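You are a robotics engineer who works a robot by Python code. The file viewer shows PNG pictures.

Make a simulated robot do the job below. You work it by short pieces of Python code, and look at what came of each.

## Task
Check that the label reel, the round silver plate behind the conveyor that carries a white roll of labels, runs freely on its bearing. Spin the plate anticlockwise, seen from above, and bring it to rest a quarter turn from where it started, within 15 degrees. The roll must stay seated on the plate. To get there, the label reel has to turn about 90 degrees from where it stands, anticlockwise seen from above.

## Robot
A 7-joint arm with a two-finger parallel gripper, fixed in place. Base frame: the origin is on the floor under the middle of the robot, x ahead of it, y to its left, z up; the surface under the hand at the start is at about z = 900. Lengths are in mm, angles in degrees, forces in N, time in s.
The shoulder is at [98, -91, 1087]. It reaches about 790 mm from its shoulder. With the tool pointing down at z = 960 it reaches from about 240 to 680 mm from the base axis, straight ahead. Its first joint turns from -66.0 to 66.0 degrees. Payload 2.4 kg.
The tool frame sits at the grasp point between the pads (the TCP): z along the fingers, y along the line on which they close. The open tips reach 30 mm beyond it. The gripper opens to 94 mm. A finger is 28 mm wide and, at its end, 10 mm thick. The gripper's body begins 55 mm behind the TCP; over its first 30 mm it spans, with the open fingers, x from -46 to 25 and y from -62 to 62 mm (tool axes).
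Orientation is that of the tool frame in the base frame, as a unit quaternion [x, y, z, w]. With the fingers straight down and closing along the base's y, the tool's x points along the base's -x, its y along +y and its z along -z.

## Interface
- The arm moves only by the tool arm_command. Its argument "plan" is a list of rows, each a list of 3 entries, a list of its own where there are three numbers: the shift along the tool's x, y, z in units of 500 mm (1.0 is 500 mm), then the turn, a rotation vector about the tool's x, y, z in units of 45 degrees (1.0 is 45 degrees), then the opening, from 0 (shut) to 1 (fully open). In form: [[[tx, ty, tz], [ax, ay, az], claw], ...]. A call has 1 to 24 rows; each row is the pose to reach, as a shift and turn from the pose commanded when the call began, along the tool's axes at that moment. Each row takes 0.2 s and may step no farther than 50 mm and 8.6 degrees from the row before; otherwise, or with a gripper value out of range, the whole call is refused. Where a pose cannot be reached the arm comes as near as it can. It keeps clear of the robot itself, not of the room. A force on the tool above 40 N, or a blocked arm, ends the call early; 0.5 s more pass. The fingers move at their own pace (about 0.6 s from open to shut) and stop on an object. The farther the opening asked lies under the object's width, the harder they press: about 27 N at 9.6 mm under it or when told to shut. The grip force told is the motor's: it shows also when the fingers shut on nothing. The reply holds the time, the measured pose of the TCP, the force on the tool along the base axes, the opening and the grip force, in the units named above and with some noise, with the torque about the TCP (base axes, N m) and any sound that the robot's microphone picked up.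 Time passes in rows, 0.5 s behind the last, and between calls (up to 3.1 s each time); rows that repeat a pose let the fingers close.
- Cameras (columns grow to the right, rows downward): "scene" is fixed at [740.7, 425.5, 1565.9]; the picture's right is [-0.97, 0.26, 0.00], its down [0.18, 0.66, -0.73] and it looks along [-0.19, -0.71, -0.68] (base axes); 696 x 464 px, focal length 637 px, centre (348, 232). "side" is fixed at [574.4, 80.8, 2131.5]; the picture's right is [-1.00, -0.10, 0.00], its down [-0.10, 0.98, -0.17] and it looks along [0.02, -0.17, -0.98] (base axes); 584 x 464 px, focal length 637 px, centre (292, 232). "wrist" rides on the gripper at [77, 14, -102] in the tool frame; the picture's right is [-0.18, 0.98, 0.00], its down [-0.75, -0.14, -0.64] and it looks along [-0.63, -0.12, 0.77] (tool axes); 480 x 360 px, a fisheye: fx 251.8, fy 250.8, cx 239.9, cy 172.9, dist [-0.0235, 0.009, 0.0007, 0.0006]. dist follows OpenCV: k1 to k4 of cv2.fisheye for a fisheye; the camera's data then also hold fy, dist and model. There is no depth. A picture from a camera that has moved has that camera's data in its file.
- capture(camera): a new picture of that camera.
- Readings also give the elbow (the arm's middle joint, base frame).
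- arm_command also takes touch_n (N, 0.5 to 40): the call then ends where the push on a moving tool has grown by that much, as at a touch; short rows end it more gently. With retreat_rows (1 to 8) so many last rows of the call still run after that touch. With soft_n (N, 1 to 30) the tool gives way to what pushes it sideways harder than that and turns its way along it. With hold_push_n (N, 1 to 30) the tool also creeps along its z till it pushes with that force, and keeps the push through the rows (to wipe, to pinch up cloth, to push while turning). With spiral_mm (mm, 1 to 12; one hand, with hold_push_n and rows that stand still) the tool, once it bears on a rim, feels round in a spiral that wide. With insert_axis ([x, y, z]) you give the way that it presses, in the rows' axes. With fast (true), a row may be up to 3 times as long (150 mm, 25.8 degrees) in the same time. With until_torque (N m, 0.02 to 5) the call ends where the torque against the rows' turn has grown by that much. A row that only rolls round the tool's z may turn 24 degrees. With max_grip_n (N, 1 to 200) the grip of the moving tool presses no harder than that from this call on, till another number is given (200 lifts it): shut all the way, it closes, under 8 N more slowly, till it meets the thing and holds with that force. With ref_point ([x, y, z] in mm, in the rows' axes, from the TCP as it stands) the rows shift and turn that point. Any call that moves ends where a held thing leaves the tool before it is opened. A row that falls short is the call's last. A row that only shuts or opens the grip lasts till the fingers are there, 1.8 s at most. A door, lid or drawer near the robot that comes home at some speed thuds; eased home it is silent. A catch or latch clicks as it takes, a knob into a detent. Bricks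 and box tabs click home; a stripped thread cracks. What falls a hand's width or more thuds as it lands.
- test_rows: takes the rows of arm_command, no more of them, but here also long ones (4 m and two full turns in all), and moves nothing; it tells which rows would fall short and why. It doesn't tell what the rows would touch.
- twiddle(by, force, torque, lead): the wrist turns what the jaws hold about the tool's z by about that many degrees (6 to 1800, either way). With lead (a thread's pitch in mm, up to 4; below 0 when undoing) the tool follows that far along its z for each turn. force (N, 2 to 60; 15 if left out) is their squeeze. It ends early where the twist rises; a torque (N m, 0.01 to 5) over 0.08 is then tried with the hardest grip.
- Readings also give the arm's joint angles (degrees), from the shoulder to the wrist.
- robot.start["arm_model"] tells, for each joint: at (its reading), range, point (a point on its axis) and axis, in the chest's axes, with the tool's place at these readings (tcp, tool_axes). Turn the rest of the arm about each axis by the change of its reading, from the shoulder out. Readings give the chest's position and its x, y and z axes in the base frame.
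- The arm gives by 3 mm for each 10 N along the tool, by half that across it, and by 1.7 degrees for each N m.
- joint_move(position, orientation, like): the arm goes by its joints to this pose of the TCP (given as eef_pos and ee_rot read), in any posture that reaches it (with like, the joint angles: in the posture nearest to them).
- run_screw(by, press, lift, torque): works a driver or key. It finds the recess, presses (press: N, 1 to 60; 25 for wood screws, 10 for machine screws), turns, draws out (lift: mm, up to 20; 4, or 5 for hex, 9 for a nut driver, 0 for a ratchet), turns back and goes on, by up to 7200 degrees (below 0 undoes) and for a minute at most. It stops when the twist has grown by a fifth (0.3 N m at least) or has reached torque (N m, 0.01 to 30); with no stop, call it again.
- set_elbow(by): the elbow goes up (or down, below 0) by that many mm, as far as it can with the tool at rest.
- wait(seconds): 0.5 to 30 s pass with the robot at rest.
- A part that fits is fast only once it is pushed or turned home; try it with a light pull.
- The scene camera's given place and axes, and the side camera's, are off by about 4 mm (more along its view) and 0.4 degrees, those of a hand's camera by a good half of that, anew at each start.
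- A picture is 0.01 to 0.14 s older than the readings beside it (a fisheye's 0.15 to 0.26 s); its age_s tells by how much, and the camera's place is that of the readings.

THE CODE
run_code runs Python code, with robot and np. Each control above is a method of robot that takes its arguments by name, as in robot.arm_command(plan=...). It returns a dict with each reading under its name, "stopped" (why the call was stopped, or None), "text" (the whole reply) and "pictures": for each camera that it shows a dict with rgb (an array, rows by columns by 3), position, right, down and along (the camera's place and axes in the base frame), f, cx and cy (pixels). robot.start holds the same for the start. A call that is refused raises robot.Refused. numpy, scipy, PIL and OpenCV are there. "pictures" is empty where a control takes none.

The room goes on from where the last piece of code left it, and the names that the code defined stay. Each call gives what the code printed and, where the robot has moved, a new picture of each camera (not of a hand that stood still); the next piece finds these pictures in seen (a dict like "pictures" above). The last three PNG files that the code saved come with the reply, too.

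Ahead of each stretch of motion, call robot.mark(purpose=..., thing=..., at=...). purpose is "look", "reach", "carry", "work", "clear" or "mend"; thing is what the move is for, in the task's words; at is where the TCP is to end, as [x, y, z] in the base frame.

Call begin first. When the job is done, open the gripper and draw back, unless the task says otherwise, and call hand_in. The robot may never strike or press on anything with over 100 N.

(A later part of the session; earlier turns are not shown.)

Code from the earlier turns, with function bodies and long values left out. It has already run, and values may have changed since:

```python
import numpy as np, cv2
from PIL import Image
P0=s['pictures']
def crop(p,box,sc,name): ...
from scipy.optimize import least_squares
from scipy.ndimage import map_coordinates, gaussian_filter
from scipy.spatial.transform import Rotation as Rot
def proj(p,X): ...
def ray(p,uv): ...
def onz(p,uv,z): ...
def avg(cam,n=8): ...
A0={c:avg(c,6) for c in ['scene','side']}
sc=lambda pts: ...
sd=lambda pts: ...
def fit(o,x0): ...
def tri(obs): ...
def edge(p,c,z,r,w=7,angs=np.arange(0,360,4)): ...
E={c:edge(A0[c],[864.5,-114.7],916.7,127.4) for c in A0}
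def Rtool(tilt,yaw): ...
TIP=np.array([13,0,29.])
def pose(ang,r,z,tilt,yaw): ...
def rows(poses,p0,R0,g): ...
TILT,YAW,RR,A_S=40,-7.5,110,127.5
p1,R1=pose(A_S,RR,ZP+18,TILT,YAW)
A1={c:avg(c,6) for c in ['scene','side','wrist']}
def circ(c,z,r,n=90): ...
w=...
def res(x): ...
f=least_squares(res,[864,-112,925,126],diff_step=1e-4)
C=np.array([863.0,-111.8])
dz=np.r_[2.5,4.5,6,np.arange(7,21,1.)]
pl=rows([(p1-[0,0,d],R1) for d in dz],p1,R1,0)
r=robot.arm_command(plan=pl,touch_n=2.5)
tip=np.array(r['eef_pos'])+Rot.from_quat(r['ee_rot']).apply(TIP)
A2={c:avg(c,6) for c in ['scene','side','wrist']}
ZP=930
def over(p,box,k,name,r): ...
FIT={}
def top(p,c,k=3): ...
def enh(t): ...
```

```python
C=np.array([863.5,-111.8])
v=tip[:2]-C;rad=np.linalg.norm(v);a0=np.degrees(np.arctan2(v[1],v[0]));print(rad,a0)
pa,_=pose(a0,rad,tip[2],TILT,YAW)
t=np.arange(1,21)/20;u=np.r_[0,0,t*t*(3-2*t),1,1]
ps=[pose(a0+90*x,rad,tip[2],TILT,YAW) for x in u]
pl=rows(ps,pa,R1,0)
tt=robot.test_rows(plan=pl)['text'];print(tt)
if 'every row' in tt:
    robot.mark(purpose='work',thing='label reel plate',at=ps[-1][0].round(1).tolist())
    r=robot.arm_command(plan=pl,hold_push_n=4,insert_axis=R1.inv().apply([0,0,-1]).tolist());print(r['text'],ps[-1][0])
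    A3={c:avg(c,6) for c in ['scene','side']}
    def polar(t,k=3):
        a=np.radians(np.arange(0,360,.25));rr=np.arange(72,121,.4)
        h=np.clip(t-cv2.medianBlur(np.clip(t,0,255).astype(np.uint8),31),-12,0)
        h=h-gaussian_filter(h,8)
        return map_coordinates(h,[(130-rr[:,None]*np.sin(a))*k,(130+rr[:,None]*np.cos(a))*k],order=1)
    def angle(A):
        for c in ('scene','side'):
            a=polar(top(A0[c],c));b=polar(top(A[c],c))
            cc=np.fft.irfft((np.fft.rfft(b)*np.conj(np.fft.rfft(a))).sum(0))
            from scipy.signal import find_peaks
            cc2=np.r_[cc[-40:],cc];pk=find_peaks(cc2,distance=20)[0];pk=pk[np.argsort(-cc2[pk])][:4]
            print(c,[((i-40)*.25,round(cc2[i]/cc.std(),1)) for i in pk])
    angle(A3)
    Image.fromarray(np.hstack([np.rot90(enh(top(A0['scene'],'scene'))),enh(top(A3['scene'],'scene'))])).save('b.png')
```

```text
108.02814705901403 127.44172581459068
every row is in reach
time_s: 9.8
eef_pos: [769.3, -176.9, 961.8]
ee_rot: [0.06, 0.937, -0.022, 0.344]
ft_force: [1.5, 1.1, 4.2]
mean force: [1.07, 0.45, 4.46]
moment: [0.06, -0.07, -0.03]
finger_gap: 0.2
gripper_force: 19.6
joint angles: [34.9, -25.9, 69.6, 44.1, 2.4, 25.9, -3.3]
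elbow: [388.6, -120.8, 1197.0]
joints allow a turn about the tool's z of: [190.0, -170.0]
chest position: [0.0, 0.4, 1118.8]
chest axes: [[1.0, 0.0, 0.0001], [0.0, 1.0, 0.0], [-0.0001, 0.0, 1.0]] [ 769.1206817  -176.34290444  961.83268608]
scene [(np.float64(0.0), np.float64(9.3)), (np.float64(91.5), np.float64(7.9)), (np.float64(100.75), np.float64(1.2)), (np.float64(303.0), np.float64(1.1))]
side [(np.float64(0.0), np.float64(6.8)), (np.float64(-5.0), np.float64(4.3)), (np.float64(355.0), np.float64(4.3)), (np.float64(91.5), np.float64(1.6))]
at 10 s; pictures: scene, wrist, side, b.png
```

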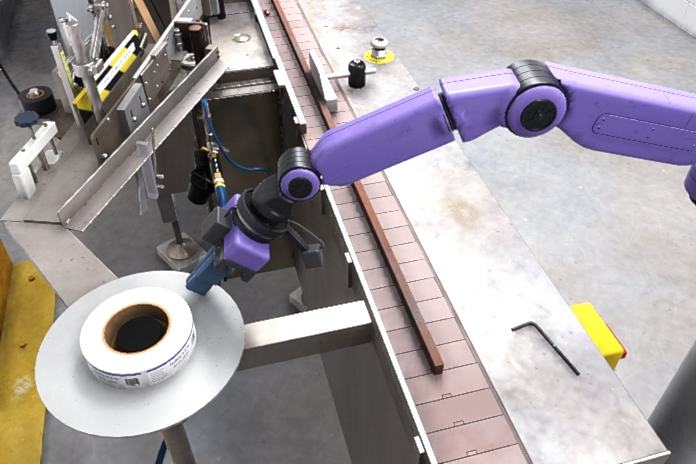

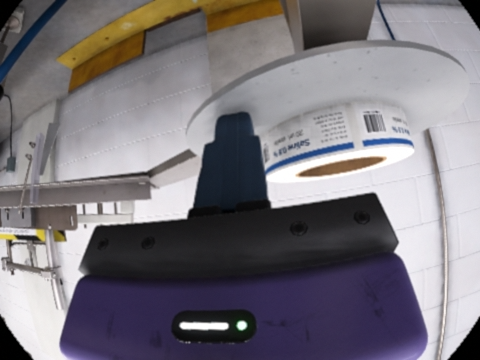

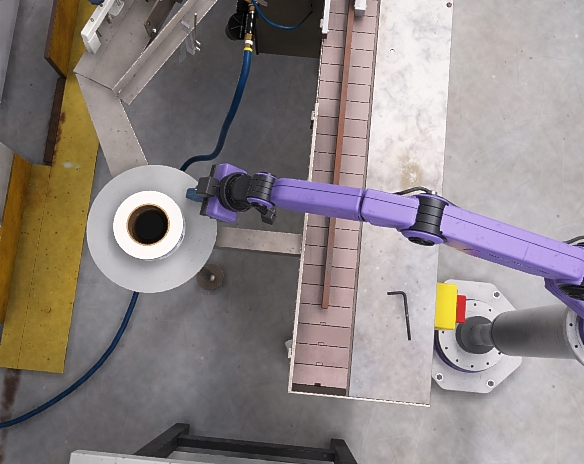

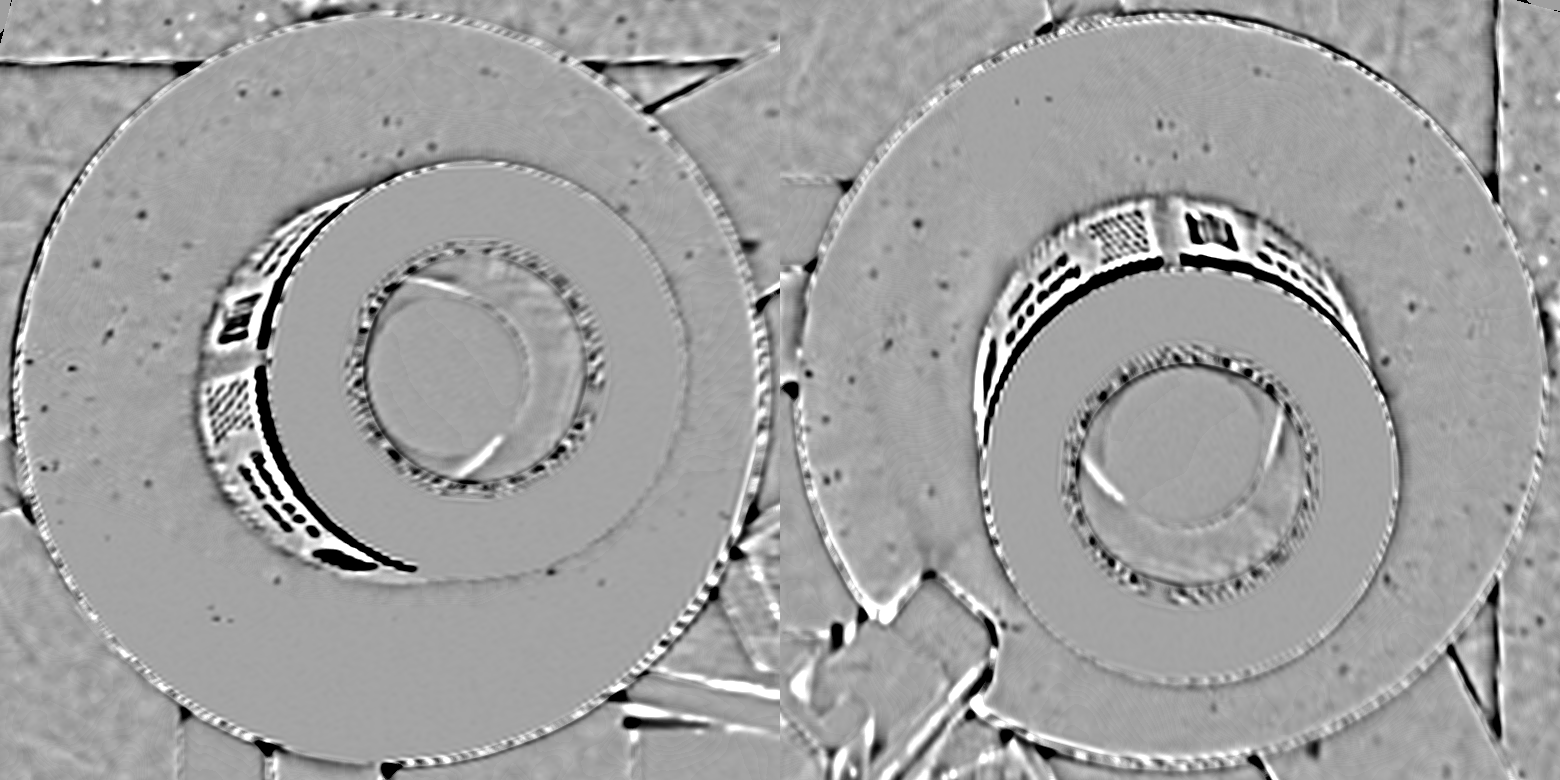

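```python
pe=ps[-1][0]
offs=[(0,0,1),(0,0,2.5),(0,0,5),(-1,0,11),(-7,1,24),(-19,4,44),(-38,8,66),(-62,14,86),(-88,20,102),(-111,25,113),(-126,29,118),(-131,30,120)]
g=[0,0,0,0,0,.1,.35,.6,.85,1,1,1]
pl=rows([(pe+o,R1) for o in offs],pe,R1,g)
tt=robot.test_rows(plan=pl)['text'];print(tt)
if 'every row' in tt:
    robot.mark(purpose='clear',thing='label reel plate',at=(pe+offs[-1]).round(1).tolist())
    r=robot.arm_command(plan=pl);print(r['text'])
    A4={c:avg(c,6) for c in ['scene','side']};angle(A4)
    print(robot.wait(seconds=1.5)['time_s'])
    A5={c:avg(c,6) for c in ['scene','side']};angle(A5)
    Image.fromarray(np.hstack([np.rot90(enh(top(A0['scene'],'scene'))),enh(top(A5['scene'],'scene'))])).save('b.png')
```

```text
every row is in reach
time_s: 12.6
eef_pos: [638.2, -148.2, 1080.4]
ee_rot: [0.061, 0.937, -0.024, 0.343]
ft_force: [-0.6, -0.1, -0.3]
moment: [-0.02, -0.02, 0.0]
finger_gap: 93.9
gripper_force: 0.1
joint angles: [44.9, -40.0, 31.9, 90.5, -5.6, 17.4, 7.1]
elbow: [271.3, -111.5, 1354.1]
joints allow a turn about the tool's z of: [210.0, -180.0]
chest position: [0.1, 0.4, 1118.8]
chest axes: [[1.0, 0.0, 0.0], [0.0, 1.0, 0.0], [0.0, 0.0, 1.0]]
scene [(np.float64(0.0), np.float64(10.7)), (np.float64(91.5), np.float64(4.7)), (np.float64(100.75), np.float64(0.9)), (np.float64(122.5), np.float64(0.9))]
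side [(np.float64(0.0), np.float64(6.9)), (np.float64(-5.0), np.float64(4.2)), (np.float64(355.0), np.float64(4.2)), (np.float64(91.75), np.float64(1.7))]
14.1
scene [(np.float64(0.0), np.float64(10.6)), (np.float64(91.5), np.float64(4.8)), (np.float64(100.75), np.float64(0.9)), (np.float64(122.75), np.float64(0.9))]
side [(np.float64(0.0), np.float64(6.9)), (np.float64(-5.0), np.float64(4.2)), (np.float64(355.0), np.float64(4.2)), (np.float64(91.75), np.float64(1.7))]
at 14 s; pictures: scene, wrist, side, b.png
```

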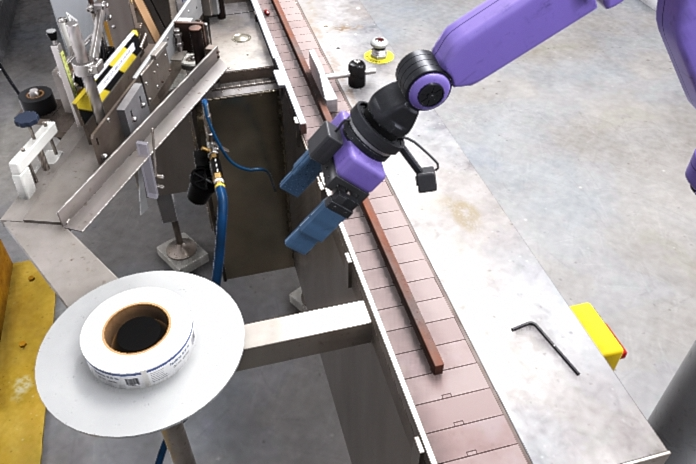

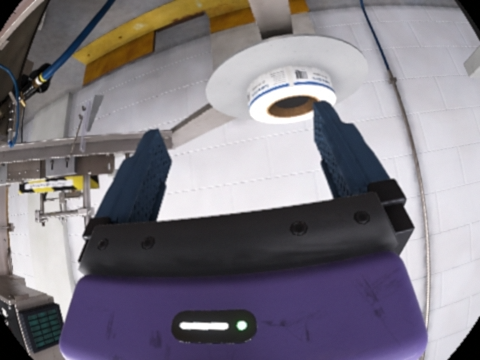

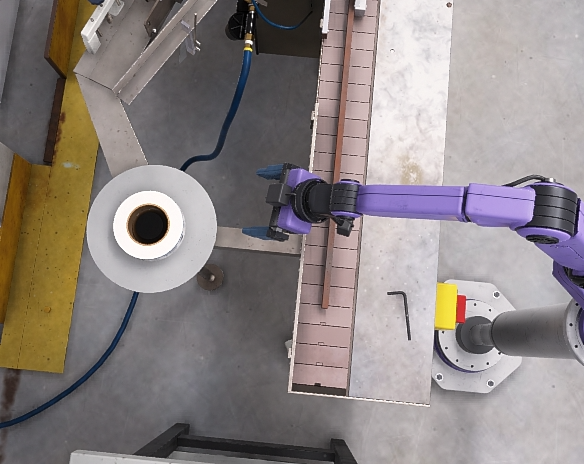

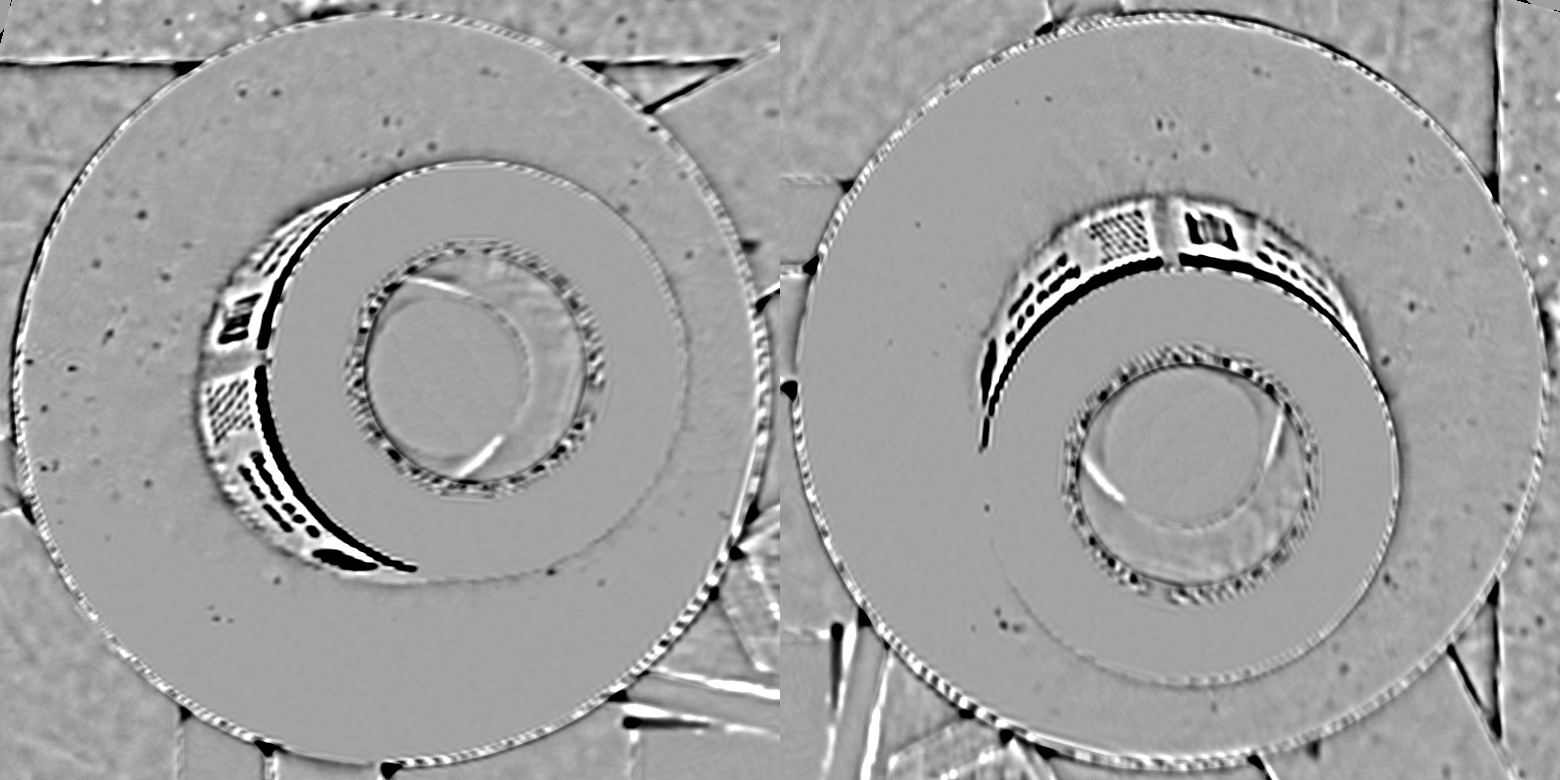

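Request:
hand_in()

```text
Handed in.
```

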